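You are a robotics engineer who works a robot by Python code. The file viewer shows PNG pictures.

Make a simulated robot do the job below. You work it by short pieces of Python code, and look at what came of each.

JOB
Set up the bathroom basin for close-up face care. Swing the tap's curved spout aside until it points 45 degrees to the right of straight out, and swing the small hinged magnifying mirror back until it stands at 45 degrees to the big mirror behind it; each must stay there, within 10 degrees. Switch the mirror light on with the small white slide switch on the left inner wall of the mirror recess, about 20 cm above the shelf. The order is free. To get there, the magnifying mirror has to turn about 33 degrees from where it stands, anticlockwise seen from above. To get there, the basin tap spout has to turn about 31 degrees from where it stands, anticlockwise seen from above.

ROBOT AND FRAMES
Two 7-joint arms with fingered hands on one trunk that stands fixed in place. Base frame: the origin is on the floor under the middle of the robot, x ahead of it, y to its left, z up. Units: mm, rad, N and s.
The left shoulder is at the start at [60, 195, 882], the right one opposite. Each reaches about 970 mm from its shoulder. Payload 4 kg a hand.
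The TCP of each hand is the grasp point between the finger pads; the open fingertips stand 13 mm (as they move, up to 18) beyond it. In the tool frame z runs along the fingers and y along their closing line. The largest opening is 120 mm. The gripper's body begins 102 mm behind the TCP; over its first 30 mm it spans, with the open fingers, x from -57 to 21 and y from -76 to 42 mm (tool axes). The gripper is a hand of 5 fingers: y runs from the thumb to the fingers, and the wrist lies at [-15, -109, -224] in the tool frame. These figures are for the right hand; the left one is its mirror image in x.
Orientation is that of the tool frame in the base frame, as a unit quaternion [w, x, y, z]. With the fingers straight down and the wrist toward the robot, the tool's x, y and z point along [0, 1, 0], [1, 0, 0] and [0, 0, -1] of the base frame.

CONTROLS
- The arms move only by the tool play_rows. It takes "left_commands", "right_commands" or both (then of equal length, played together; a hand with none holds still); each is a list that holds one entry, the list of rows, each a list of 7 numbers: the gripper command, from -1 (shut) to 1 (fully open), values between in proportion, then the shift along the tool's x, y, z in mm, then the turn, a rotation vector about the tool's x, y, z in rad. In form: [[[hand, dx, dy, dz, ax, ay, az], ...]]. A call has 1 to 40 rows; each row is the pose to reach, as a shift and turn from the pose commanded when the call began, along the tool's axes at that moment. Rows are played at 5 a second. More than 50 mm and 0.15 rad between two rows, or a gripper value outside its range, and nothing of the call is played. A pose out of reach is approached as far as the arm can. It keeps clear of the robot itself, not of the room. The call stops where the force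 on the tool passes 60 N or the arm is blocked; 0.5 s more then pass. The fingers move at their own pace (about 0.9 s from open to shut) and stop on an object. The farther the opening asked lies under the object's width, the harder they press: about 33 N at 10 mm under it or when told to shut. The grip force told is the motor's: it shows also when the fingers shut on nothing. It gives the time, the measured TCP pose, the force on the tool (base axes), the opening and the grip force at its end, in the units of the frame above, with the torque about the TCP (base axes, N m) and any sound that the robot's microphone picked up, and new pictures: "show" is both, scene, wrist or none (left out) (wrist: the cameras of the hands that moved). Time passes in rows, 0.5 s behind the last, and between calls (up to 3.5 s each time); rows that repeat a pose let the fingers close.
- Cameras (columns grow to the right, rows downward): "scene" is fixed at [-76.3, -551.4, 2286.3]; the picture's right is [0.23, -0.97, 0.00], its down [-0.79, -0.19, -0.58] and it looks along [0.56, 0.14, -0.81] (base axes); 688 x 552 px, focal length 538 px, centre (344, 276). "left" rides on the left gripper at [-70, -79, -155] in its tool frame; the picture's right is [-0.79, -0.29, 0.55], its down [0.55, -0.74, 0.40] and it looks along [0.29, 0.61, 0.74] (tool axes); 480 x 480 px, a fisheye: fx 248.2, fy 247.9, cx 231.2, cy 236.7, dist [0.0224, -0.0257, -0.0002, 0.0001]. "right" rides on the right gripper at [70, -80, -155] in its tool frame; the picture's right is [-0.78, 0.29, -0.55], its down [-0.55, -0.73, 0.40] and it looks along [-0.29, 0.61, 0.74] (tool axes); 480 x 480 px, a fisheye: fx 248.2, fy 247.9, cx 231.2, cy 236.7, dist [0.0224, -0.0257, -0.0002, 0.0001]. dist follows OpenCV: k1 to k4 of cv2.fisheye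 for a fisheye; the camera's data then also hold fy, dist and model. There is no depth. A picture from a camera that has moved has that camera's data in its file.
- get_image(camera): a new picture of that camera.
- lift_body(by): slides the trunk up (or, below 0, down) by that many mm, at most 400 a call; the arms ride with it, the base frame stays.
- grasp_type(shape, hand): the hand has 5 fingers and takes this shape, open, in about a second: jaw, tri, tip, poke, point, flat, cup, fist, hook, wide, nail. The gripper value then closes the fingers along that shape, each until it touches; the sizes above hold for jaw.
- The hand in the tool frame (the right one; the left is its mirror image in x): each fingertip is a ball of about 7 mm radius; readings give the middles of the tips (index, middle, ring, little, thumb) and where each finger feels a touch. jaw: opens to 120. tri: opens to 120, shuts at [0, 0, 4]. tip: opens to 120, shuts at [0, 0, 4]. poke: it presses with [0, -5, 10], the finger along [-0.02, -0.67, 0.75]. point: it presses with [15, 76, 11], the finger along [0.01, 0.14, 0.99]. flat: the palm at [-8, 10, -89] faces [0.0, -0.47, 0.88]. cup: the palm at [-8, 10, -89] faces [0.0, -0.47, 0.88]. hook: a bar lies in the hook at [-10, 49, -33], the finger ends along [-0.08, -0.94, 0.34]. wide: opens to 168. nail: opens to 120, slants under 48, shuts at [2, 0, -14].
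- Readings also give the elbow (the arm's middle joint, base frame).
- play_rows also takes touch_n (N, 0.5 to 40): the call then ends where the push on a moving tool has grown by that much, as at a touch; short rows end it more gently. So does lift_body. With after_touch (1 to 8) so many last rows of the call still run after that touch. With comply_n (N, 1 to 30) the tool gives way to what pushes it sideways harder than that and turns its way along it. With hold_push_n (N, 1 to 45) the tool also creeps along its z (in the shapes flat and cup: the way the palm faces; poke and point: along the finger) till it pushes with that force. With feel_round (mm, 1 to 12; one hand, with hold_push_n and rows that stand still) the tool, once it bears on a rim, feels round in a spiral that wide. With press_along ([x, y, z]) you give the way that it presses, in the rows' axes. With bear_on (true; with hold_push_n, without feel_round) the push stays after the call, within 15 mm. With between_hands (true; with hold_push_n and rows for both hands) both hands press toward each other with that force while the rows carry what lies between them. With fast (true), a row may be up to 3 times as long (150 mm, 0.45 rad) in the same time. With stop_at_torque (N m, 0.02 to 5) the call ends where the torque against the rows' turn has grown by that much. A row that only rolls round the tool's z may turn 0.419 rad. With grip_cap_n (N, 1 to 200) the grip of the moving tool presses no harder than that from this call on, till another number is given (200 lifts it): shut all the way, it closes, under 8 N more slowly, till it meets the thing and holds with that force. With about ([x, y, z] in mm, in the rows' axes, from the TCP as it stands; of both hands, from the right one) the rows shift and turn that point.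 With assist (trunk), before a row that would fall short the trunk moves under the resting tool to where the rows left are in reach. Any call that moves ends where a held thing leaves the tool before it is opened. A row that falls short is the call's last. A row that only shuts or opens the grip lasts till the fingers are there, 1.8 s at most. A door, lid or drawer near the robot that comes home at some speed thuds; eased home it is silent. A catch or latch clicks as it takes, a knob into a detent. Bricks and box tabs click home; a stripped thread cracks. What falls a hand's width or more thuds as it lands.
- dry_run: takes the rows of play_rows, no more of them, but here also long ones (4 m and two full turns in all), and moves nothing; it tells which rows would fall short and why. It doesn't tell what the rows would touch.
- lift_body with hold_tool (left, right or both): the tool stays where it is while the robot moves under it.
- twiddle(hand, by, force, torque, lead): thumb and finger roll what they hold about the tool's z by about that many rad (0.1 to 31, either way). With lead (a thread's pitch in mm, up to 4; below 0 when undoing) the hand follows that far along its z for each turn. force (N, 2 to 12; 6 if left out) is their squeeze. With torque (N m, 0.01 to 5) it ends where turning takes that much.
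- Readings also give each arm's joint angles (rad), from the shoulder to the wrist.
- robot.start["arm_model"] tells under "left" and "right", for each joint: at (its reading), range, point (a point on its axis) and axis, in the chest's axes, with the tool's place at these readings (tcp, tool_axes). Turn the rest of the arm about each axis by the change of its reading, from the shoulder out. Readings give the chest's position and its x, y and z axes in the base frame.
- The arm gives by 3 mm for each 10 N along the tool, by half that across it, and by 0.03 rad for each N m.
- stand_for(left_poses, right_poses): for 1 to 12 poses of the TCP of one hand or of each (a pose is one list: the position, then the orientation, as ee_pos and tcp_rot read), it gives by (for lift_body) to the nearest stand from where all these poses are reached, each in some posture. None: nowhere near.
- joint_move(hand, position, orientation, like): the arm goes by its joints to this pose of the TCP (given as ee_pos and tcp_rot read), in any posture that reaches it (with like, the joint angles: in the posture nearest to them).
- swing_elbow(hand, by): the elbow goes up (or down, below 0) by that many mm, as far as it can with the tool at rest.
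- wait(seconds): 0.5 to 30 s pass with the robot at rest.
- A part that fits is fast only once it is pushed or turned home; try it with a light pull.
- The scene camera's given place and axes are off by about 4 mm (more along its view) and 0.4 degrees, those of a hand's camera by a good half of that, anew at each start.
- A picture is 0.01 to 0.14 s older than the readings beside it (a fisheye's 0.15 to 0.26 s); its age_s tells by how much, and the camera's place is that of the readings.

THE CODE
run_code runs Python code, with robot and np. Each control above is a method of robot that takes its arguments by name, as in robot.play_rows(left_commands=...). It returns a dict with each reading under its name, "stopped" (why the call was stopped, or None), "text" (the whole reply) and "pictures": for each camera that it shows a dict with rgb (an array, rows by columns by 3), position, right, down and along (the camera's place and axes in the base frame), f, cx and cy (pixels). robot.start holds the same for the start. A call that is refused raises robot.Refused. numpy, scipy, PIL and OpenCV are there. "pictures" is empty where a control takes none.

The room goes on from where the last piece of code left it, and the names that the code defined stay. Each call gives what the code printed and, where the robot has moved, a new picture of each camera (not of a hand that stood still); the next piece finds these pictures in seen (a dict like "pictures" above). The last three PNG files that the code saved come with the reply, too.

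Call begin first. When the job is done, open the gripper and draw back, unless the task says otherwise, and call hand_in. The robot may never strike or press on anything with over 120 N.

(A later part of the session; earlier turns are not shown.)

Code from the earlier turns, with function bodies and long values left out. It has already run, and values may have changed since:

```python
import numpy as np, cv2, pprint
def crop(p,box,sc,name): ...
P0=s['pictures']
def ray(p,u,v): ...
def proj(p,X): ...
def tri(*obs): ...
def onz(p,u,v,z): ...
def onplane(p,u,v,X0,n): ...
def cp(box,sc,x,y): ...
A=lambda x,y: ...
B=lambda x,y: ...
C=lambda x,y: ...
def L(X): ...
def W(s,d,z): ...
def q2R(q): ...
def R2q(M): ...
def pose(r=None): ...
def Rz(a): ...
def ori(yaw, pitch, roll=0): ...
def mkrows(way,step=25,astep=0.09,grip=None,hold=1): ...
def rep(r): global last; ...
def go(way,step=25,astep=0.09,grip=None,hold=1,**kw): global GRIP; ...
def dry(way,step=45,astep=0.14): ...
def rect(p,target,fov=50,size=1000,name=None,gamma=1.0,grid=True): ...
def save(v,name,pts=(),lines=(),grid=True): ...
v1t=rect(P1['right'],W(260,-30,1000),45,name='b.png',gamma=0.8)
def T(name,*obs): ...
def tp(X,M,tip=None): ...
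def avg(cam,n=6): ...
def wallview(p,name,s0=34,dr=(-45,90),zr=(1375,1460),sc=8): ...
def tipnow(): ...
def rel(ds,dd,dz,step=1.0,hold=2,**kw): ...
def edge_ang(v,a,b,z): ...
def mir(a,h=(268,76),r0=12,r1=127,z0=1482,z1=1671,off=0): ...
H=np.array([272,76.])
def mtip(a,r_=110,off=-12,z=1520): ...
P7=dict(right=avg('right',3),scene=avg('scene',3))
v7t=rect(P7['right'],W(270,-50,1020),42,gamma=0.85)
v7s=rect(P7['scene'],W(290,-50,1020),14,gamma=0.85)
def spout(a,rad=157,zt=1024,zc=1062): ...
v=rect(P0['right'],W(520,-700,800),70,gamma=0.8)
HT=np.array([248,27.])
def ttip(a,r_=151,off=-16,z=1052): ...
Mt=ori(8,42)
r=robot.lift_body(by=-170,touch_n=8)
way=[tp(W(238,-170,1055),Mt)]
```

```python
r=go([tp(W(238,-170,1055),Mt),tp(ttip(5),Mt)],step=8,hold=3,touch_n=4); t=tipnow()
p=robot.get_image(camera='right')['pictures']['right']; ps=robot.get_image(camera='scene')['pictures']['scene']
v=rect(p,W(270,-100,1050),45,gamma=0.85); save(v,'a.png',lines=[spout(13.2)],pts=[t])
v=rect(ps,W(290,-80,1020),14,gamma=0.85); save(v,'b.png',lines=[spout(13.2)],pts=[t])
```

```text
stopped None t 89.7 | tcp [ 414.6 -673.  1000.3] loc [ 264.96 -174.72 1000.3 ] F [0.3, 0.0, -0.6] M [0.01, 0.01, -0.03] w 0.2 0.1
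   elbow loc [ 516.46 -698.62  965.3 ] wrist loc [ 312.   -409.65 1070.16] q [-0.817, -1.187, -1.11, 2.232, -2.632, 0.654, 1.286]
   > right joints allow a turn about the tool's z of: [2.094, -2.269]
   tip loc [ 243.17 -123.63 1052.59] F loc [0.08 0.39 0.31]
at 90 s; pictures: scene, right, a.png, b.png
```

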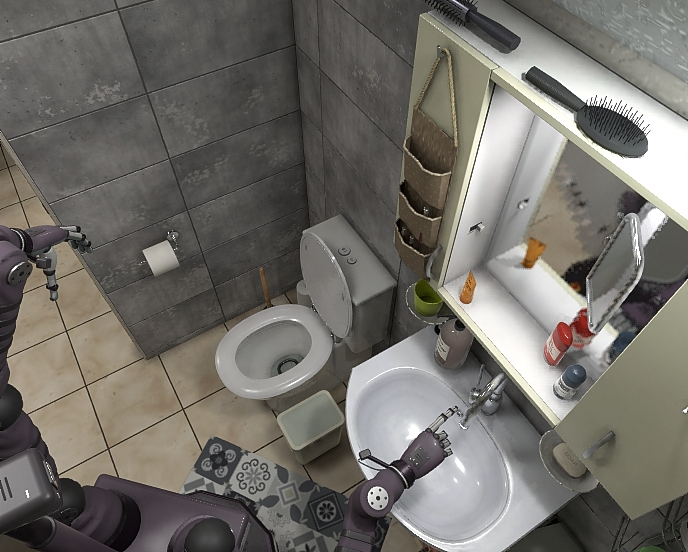

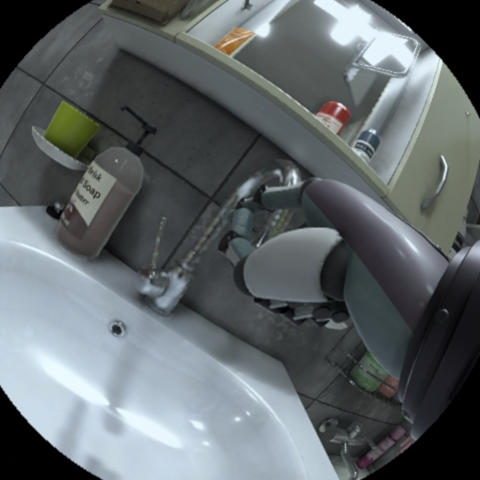

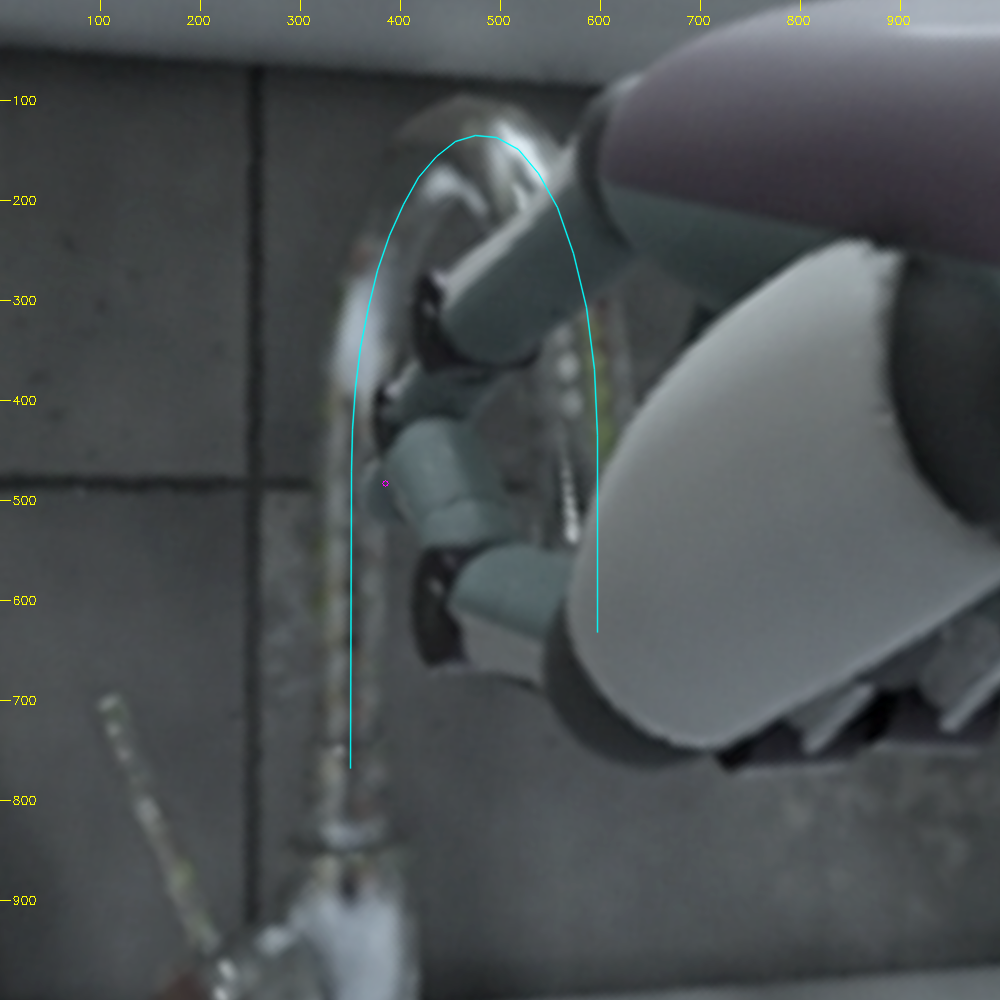

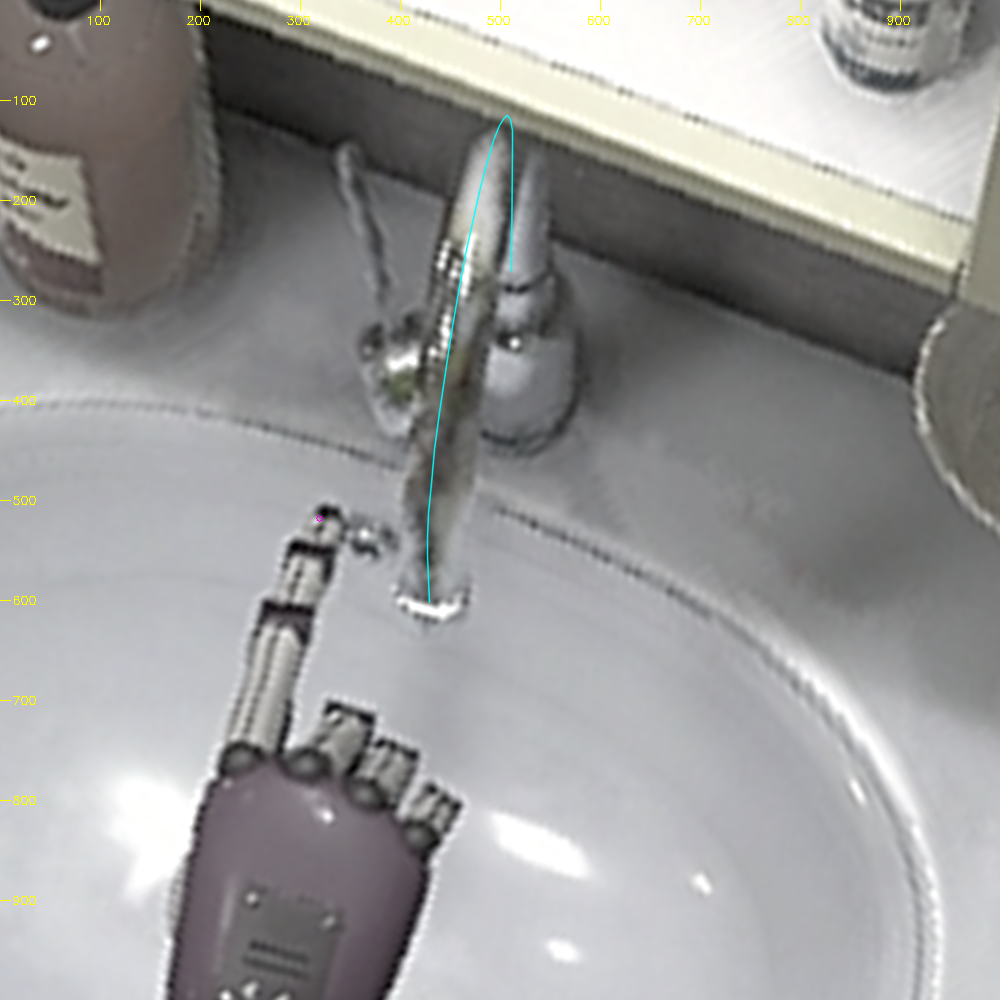

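```python
r=go([tp(ttip(a,r_=150),Mt) for a in np.arange(6,30.1,0.8)],step=10,hold=3,touch_n=14); t=tipnow()
print([l for l in r['text'].split('\n') if 'touch' in l])
p=robot.get_image(camera='right')['pictures']['right']; ps=robot.get_image(camera='scene')['pictures']['scene']
v=rect(ps,W(290,-80,1020),14,gamma=0.85); save(v,'b.png',lines=[spout(30)],pts=[t])
```

```text
stopped None t 97.2 | tcp [ 378.7 -728.5  999.2] loc [ 329.75 -161.65  999.2 ] F [-0.8, 0.8, 0.2] M [-0.06, 0.02, 0.01] w 0.2 0.1
   elbow loc [ 518.4  -724.81  969.1 ] wrist loc [ 378.18 -396.51 1068.32] q [-0.737, -1.187, -1.124, 2.115, -2.559, 0.464, 1.204]
   > right joints allow a turn about the tool's z of: [2.269, -2.269]
   tip loc [ 307.68 -110.37 1052.78] F loc [-0.98 -0.31 -0.18]
['right_touch: [[9.3, 77.0, 4.9], -, -, -, -]']
at 97 s; pictures: scene, right, b.png
```

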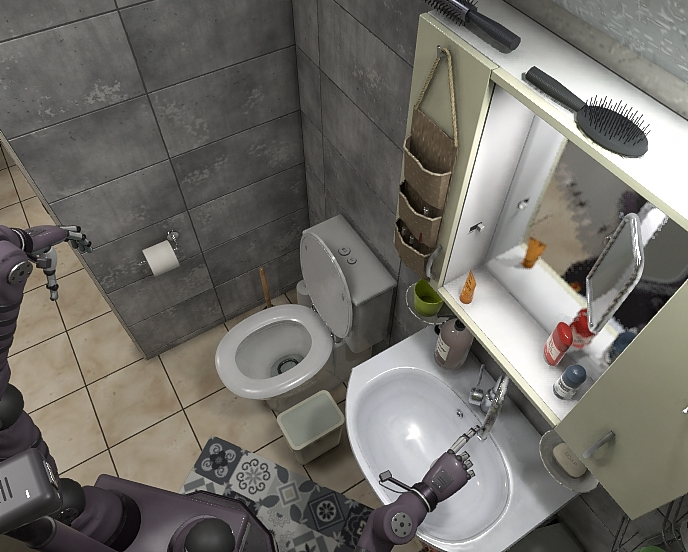

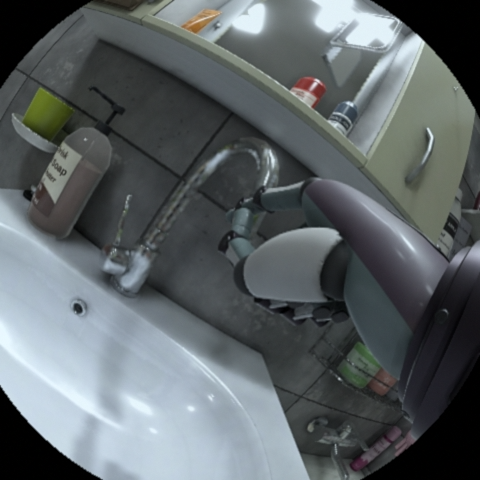

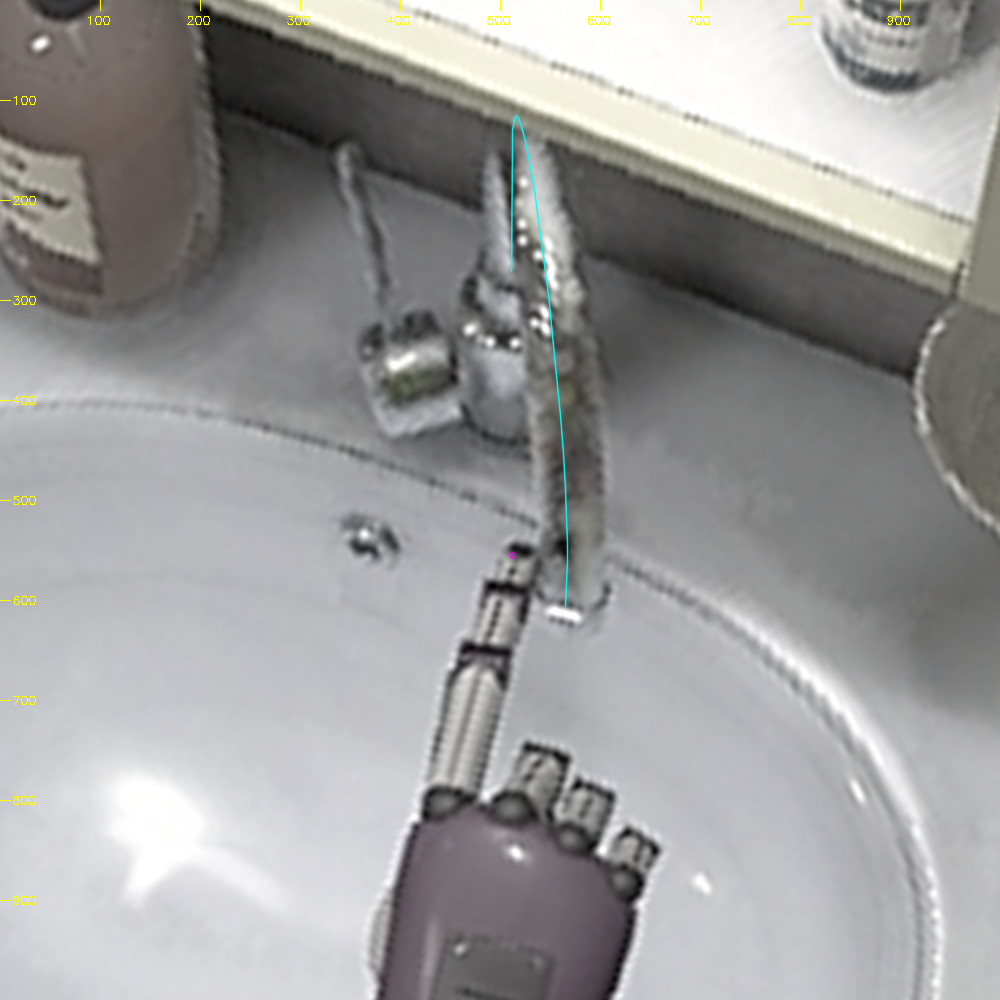

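```python
r=go([tp(ttip(a,r_=150),Mt) for a in np.arange(30.5,44.8,0.6)],step=10,hold=3,touch_n=14); t=tipnow()
print([l for l in r['text'].split('\n') if 'touch' in l])
r=go([tp(ttip(44.5,r_=152,off=-32),Mt),tp(W(300,-170,1075),Mt),tp(W(270,-215,1170),Mt)],step=10,hold=3); t=tipnow()
P8=dict(right=avg('right',3),scene=avg('scene',3))
v8t=rect(P8['right'],W(300,-30,1030),45,gamma=0.85); save(v8t,'a.png',lines=[spout(45)])
v8s=rect(P8['scene'],W(290,-80,1020),14,gamma=0.85); save(v8s,'b.png',lines=[spout(45)])
```

```text
stopped None t 103.0 | tcp [ 371.4 -763.8  999.7] loc [ 360.12 -142.23  999.7 ] F [0.8, 1.2, -0.5] M [-0.04, 0.04, 0.07] w 114.3 0.1
   elbow loc [ 516.84 -719.2   972.9 ] wrist loc [ 408.79 -377.44 1067.41] q [-0.749, -1.169, -1.154, 2.007, -2.506, 0.372, 1.147]
   > right joints allow a turn about the tool's z of: [2.443, -2.269]
   tip loc [ 338.06  -91.69 1052.85] F loc [-0.92 -0.45  0.03]
['right_touch: [[10.1, 79.1, 8.1], -, -, -, -]']
stopped None t 107.9 | tcp [ 332.2 -629.9 1117.6] loc [ 291.66 -263.8  1117.6 ] F [-0.2, 0.8, -0.5] M [-0.04, -0.02, -0.01] w 114.3 0.0
   elbow loc [ 473.63 -829.42 1079.1 ] wrist loc [ 340.26 -498.67 1186.56] q [-0.295, -0.988, -0.681, 2.276, -2.121, 0.415, 1.223]
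   > right joints allow a turn about the tool's z of: [2.967, -2.269]
   tip loc [ 269.21 -213.08 1170.41] F loc [-0.1  -0.17  0.07]
at 108 s; pictures: scene, right, a.png, b.png
```

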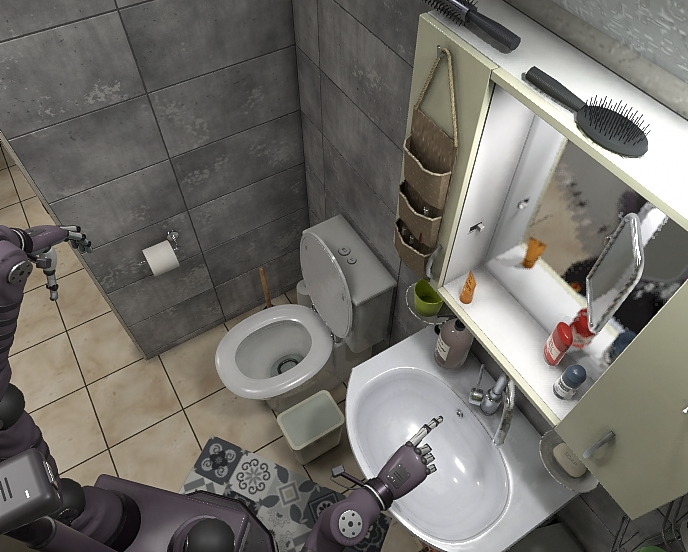

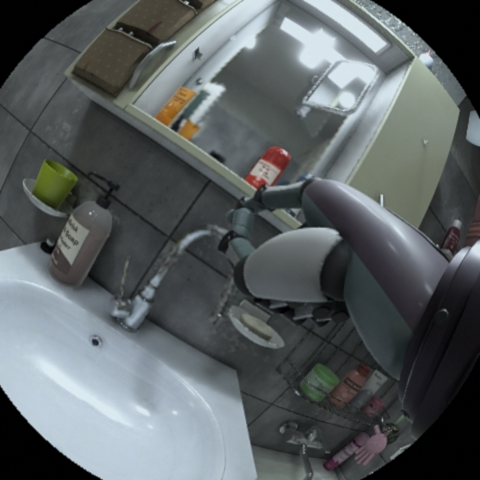

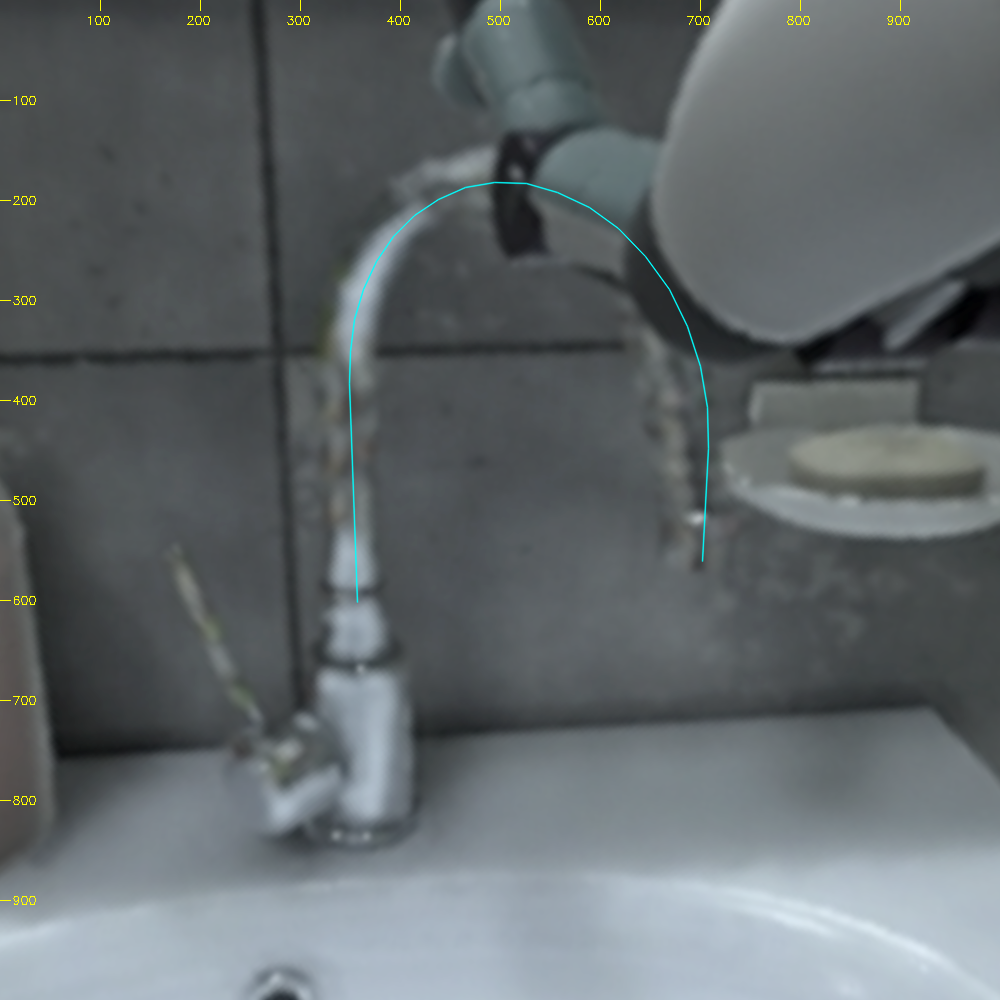

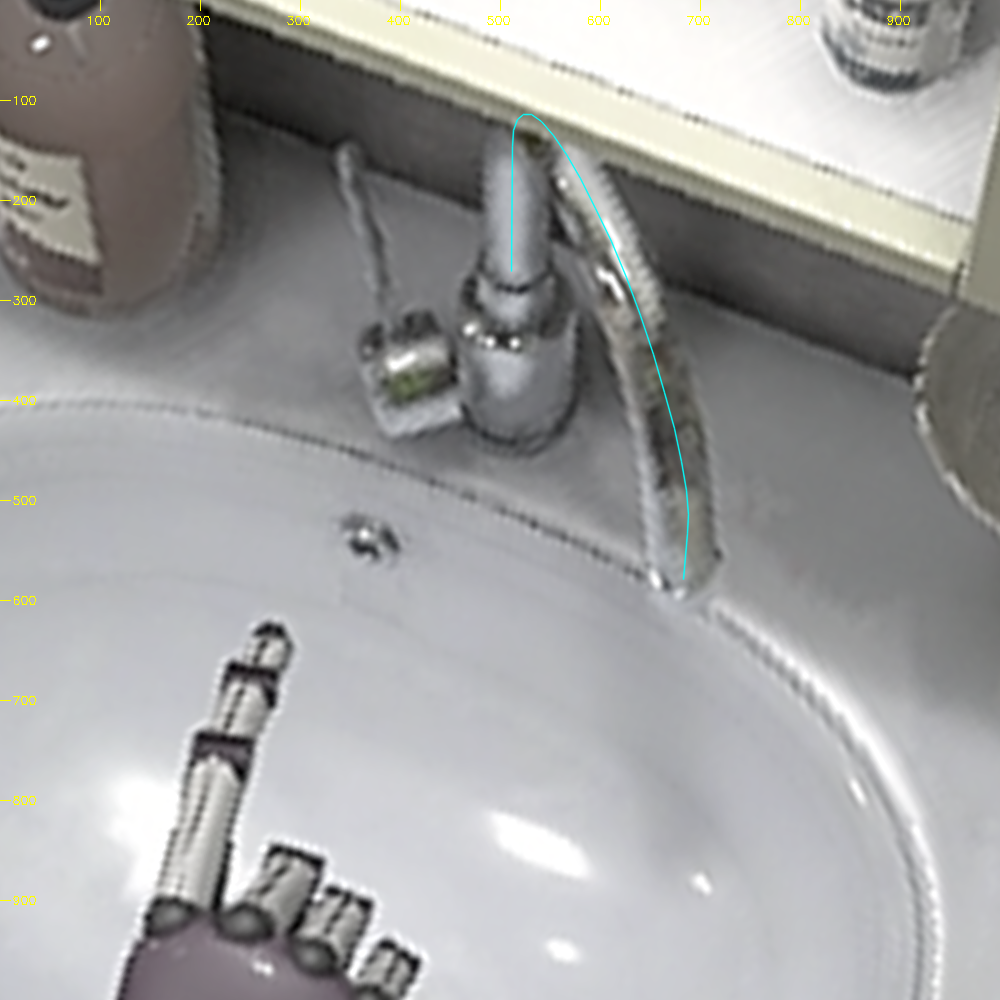

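```python
X=T('tip',(v8t,692,552),(v8s,682,578)); e=L(X)[:2]-HT; print('spout angle',np.degrees(np.arctan2(e[0],-e[1])),np.linalg.norm(e))
way=[(W(170,-300,1330),ori(-10,35))]
dry(way)
r=go(way,step=15,astep=0.06,hold=1)
r=robot.grasp_type(shape='jaw',hand='right'); rep(r)
r=robot.wait(seconds=5); rep(r)
P9=dict(right=avg('right',3),scene=avg('scene',3))
v9s=rect(P9['scene'],W(230,0,1330),40); save(v9s,'a.png',lines=[spout(45),mir(45,h=H)])
v0s=rect(P0['scene'],W(230,0,1330),40,name='b.png')
v9=rect(P9['right'],W(230,0,1350),85); save(v9,'c.png',lines=[spout(45),mir(45,h=H)])
```

```text
tip [ 357.35  -83.87 1026.38] [1.8, 1.8]
spout angle 44.604665109669064 155.72422911955834
every row is in reach
right fingertips at the last pose, as now bent (base frame): [[430.0, -548.0, 1390.0], [347.0, -474.0, 1361.0], [331.0, -477.0, 1363.0], [318.0, -482.0, 1367.0], [407.0, -510.0, 1386.0]]
stopped None t 112.2 | tcp [ 391.5 -518.3 1329.4] loc [ 170.38 -299.3  1329.4 ] F [0.5, 0.3, -0.4] M [0.01, -0.02, -0.02] w 114.3 0.2
   elbow loc [ 379.4  -780.81 1200.9 ] wrist loc [ 142.19 -544.09 1368.97] q [-0.169, -0.576, -0.04, 1.979, -1.866, 1.021, 1.365]
   > right joints allow a turn about the tool's z of: [1.745, -2.618]
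stopped None t 113.1 | tcp [ 391.6 -518.3 1329.6] loc [ 170.31 -299.23 1329.6 ] F [0.7, 0.4, -1.1] M [-0.02, 0.0, 0.0] w 110.7 0.1
   elbow loc [ 379.4  -780.81 1200.9 ] wrist loc [ 142.5  -544.05 1369.25] q [-0.169, -0.576, -0.04, 1.977, -1.864, 1.019, 1.363]
stopped None t 118.1 | tcp [ 391.6 -518.2 1329.6] loc [ 170.23 -299.3  1329.6 ] F [0.1, 0.1, 0.1] M [-0.01, -0.03, -0.02] w 112.2 0.1
   elbow loc [ 379.4  -780.81 1200.9 ] wrist loc [ 142.43 -544.12 1369.25] q [-0.169, -0.576, -0.04, 1.979, -1.864, 1.019, 1.363]
at 119 s; pictures: scene, right, a.png, b.png, c.png
```

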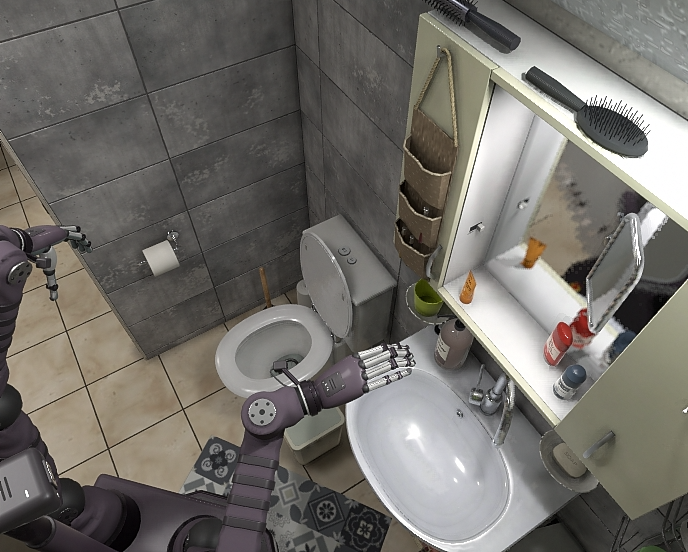

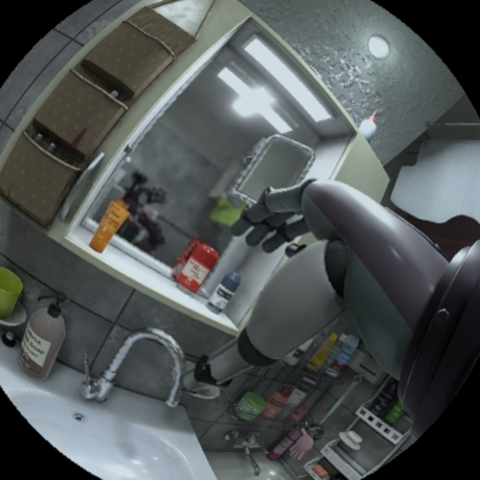

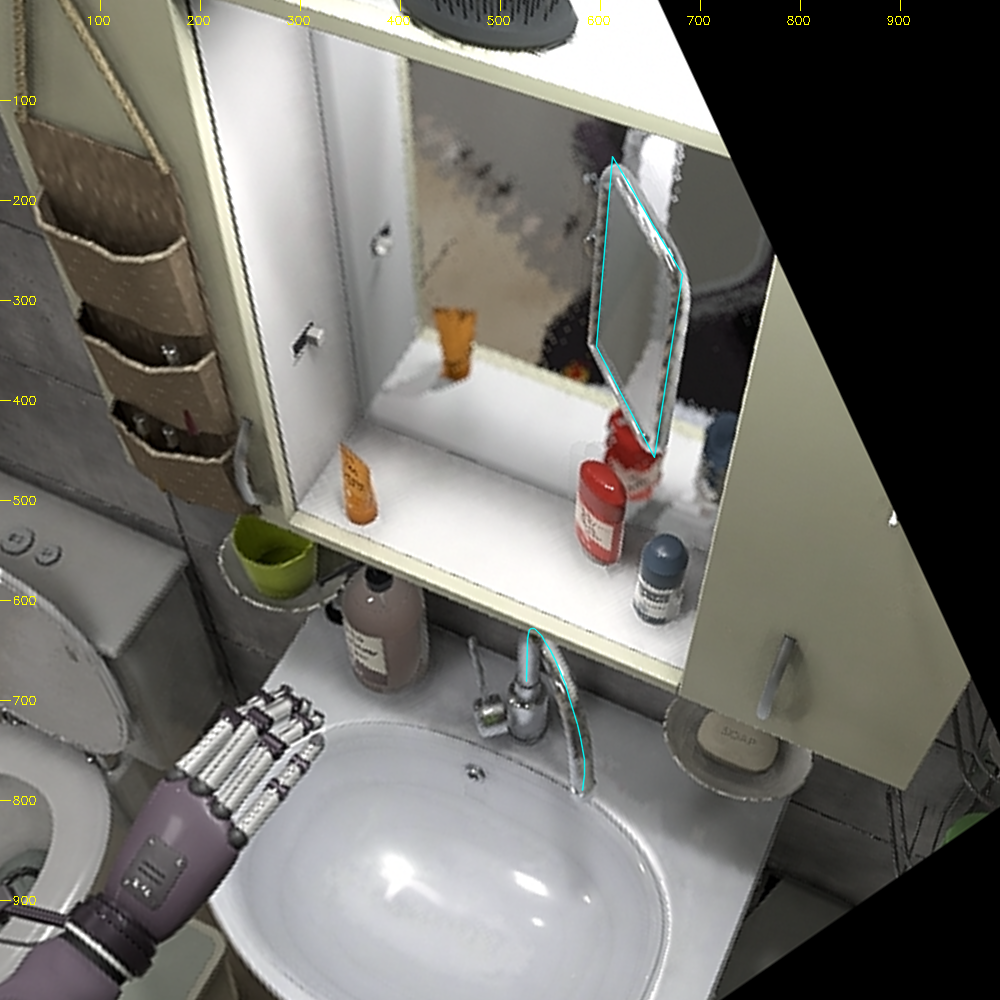

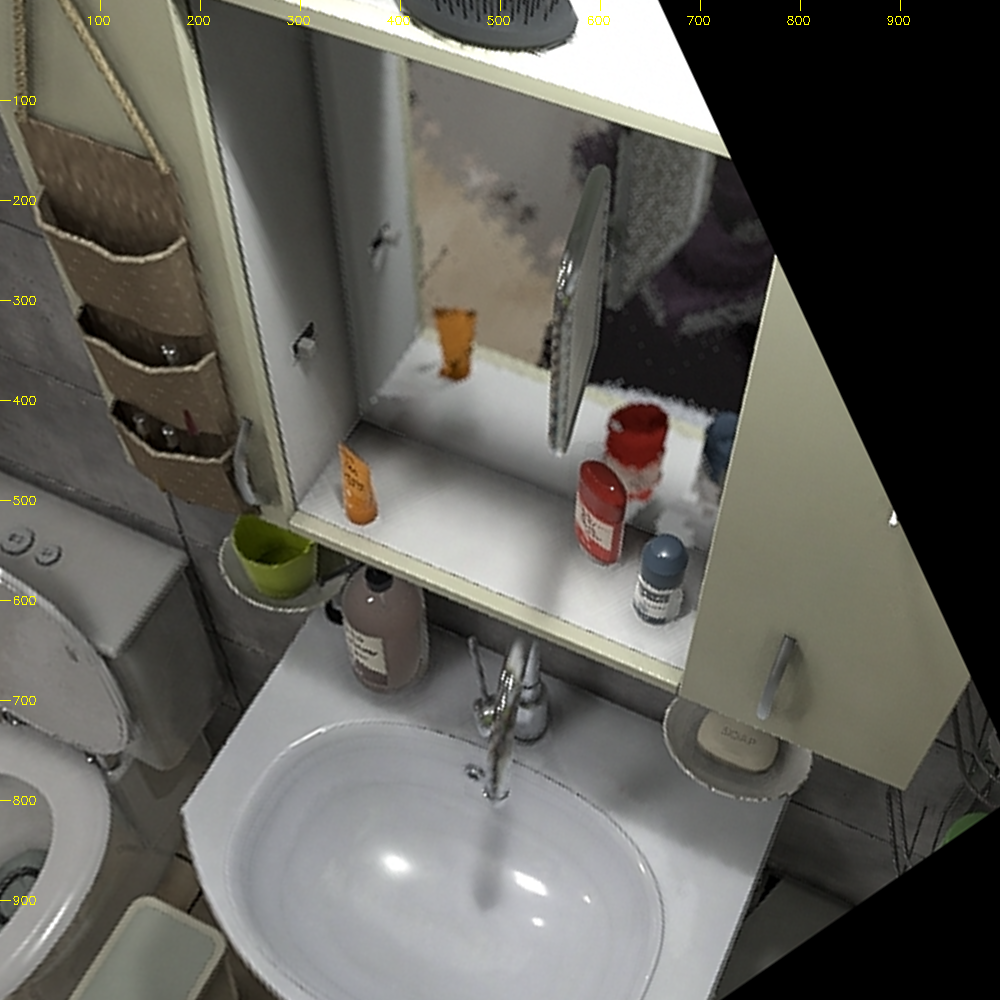

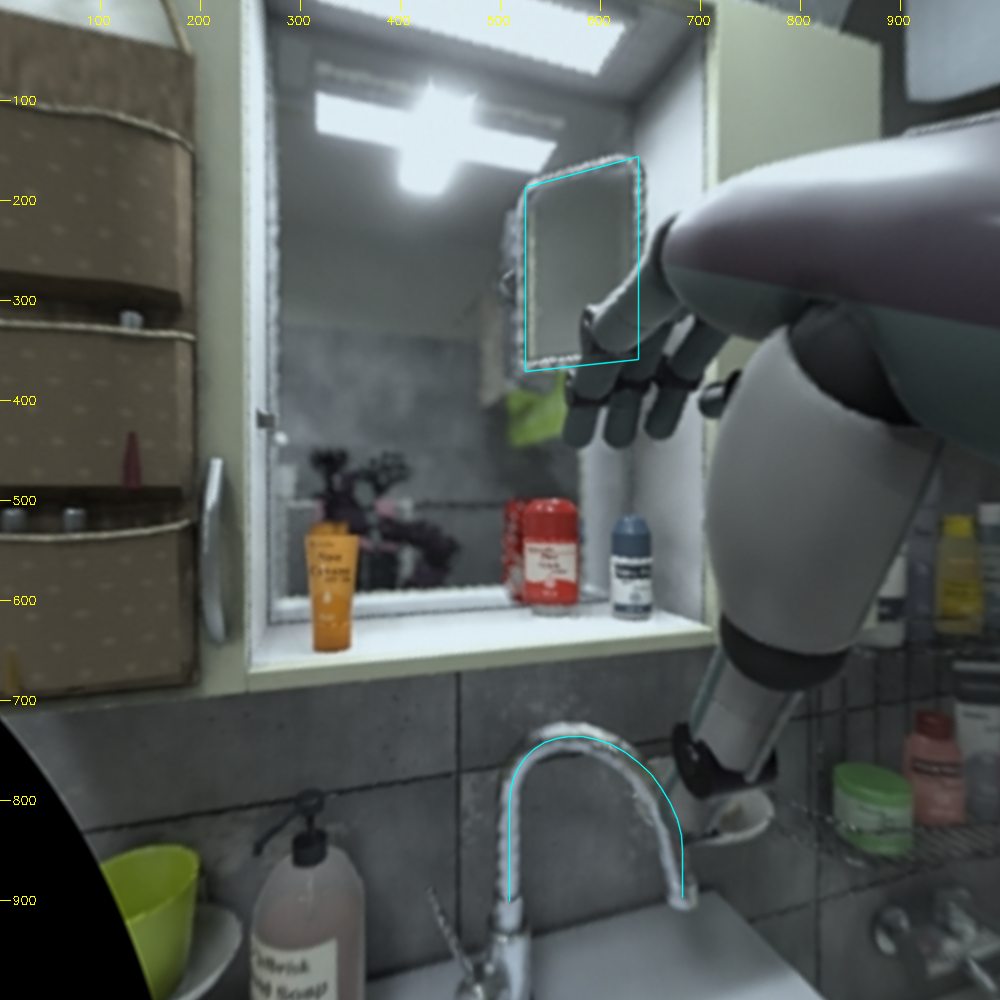

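Request:
hand_in()

```text
Handed in.
```

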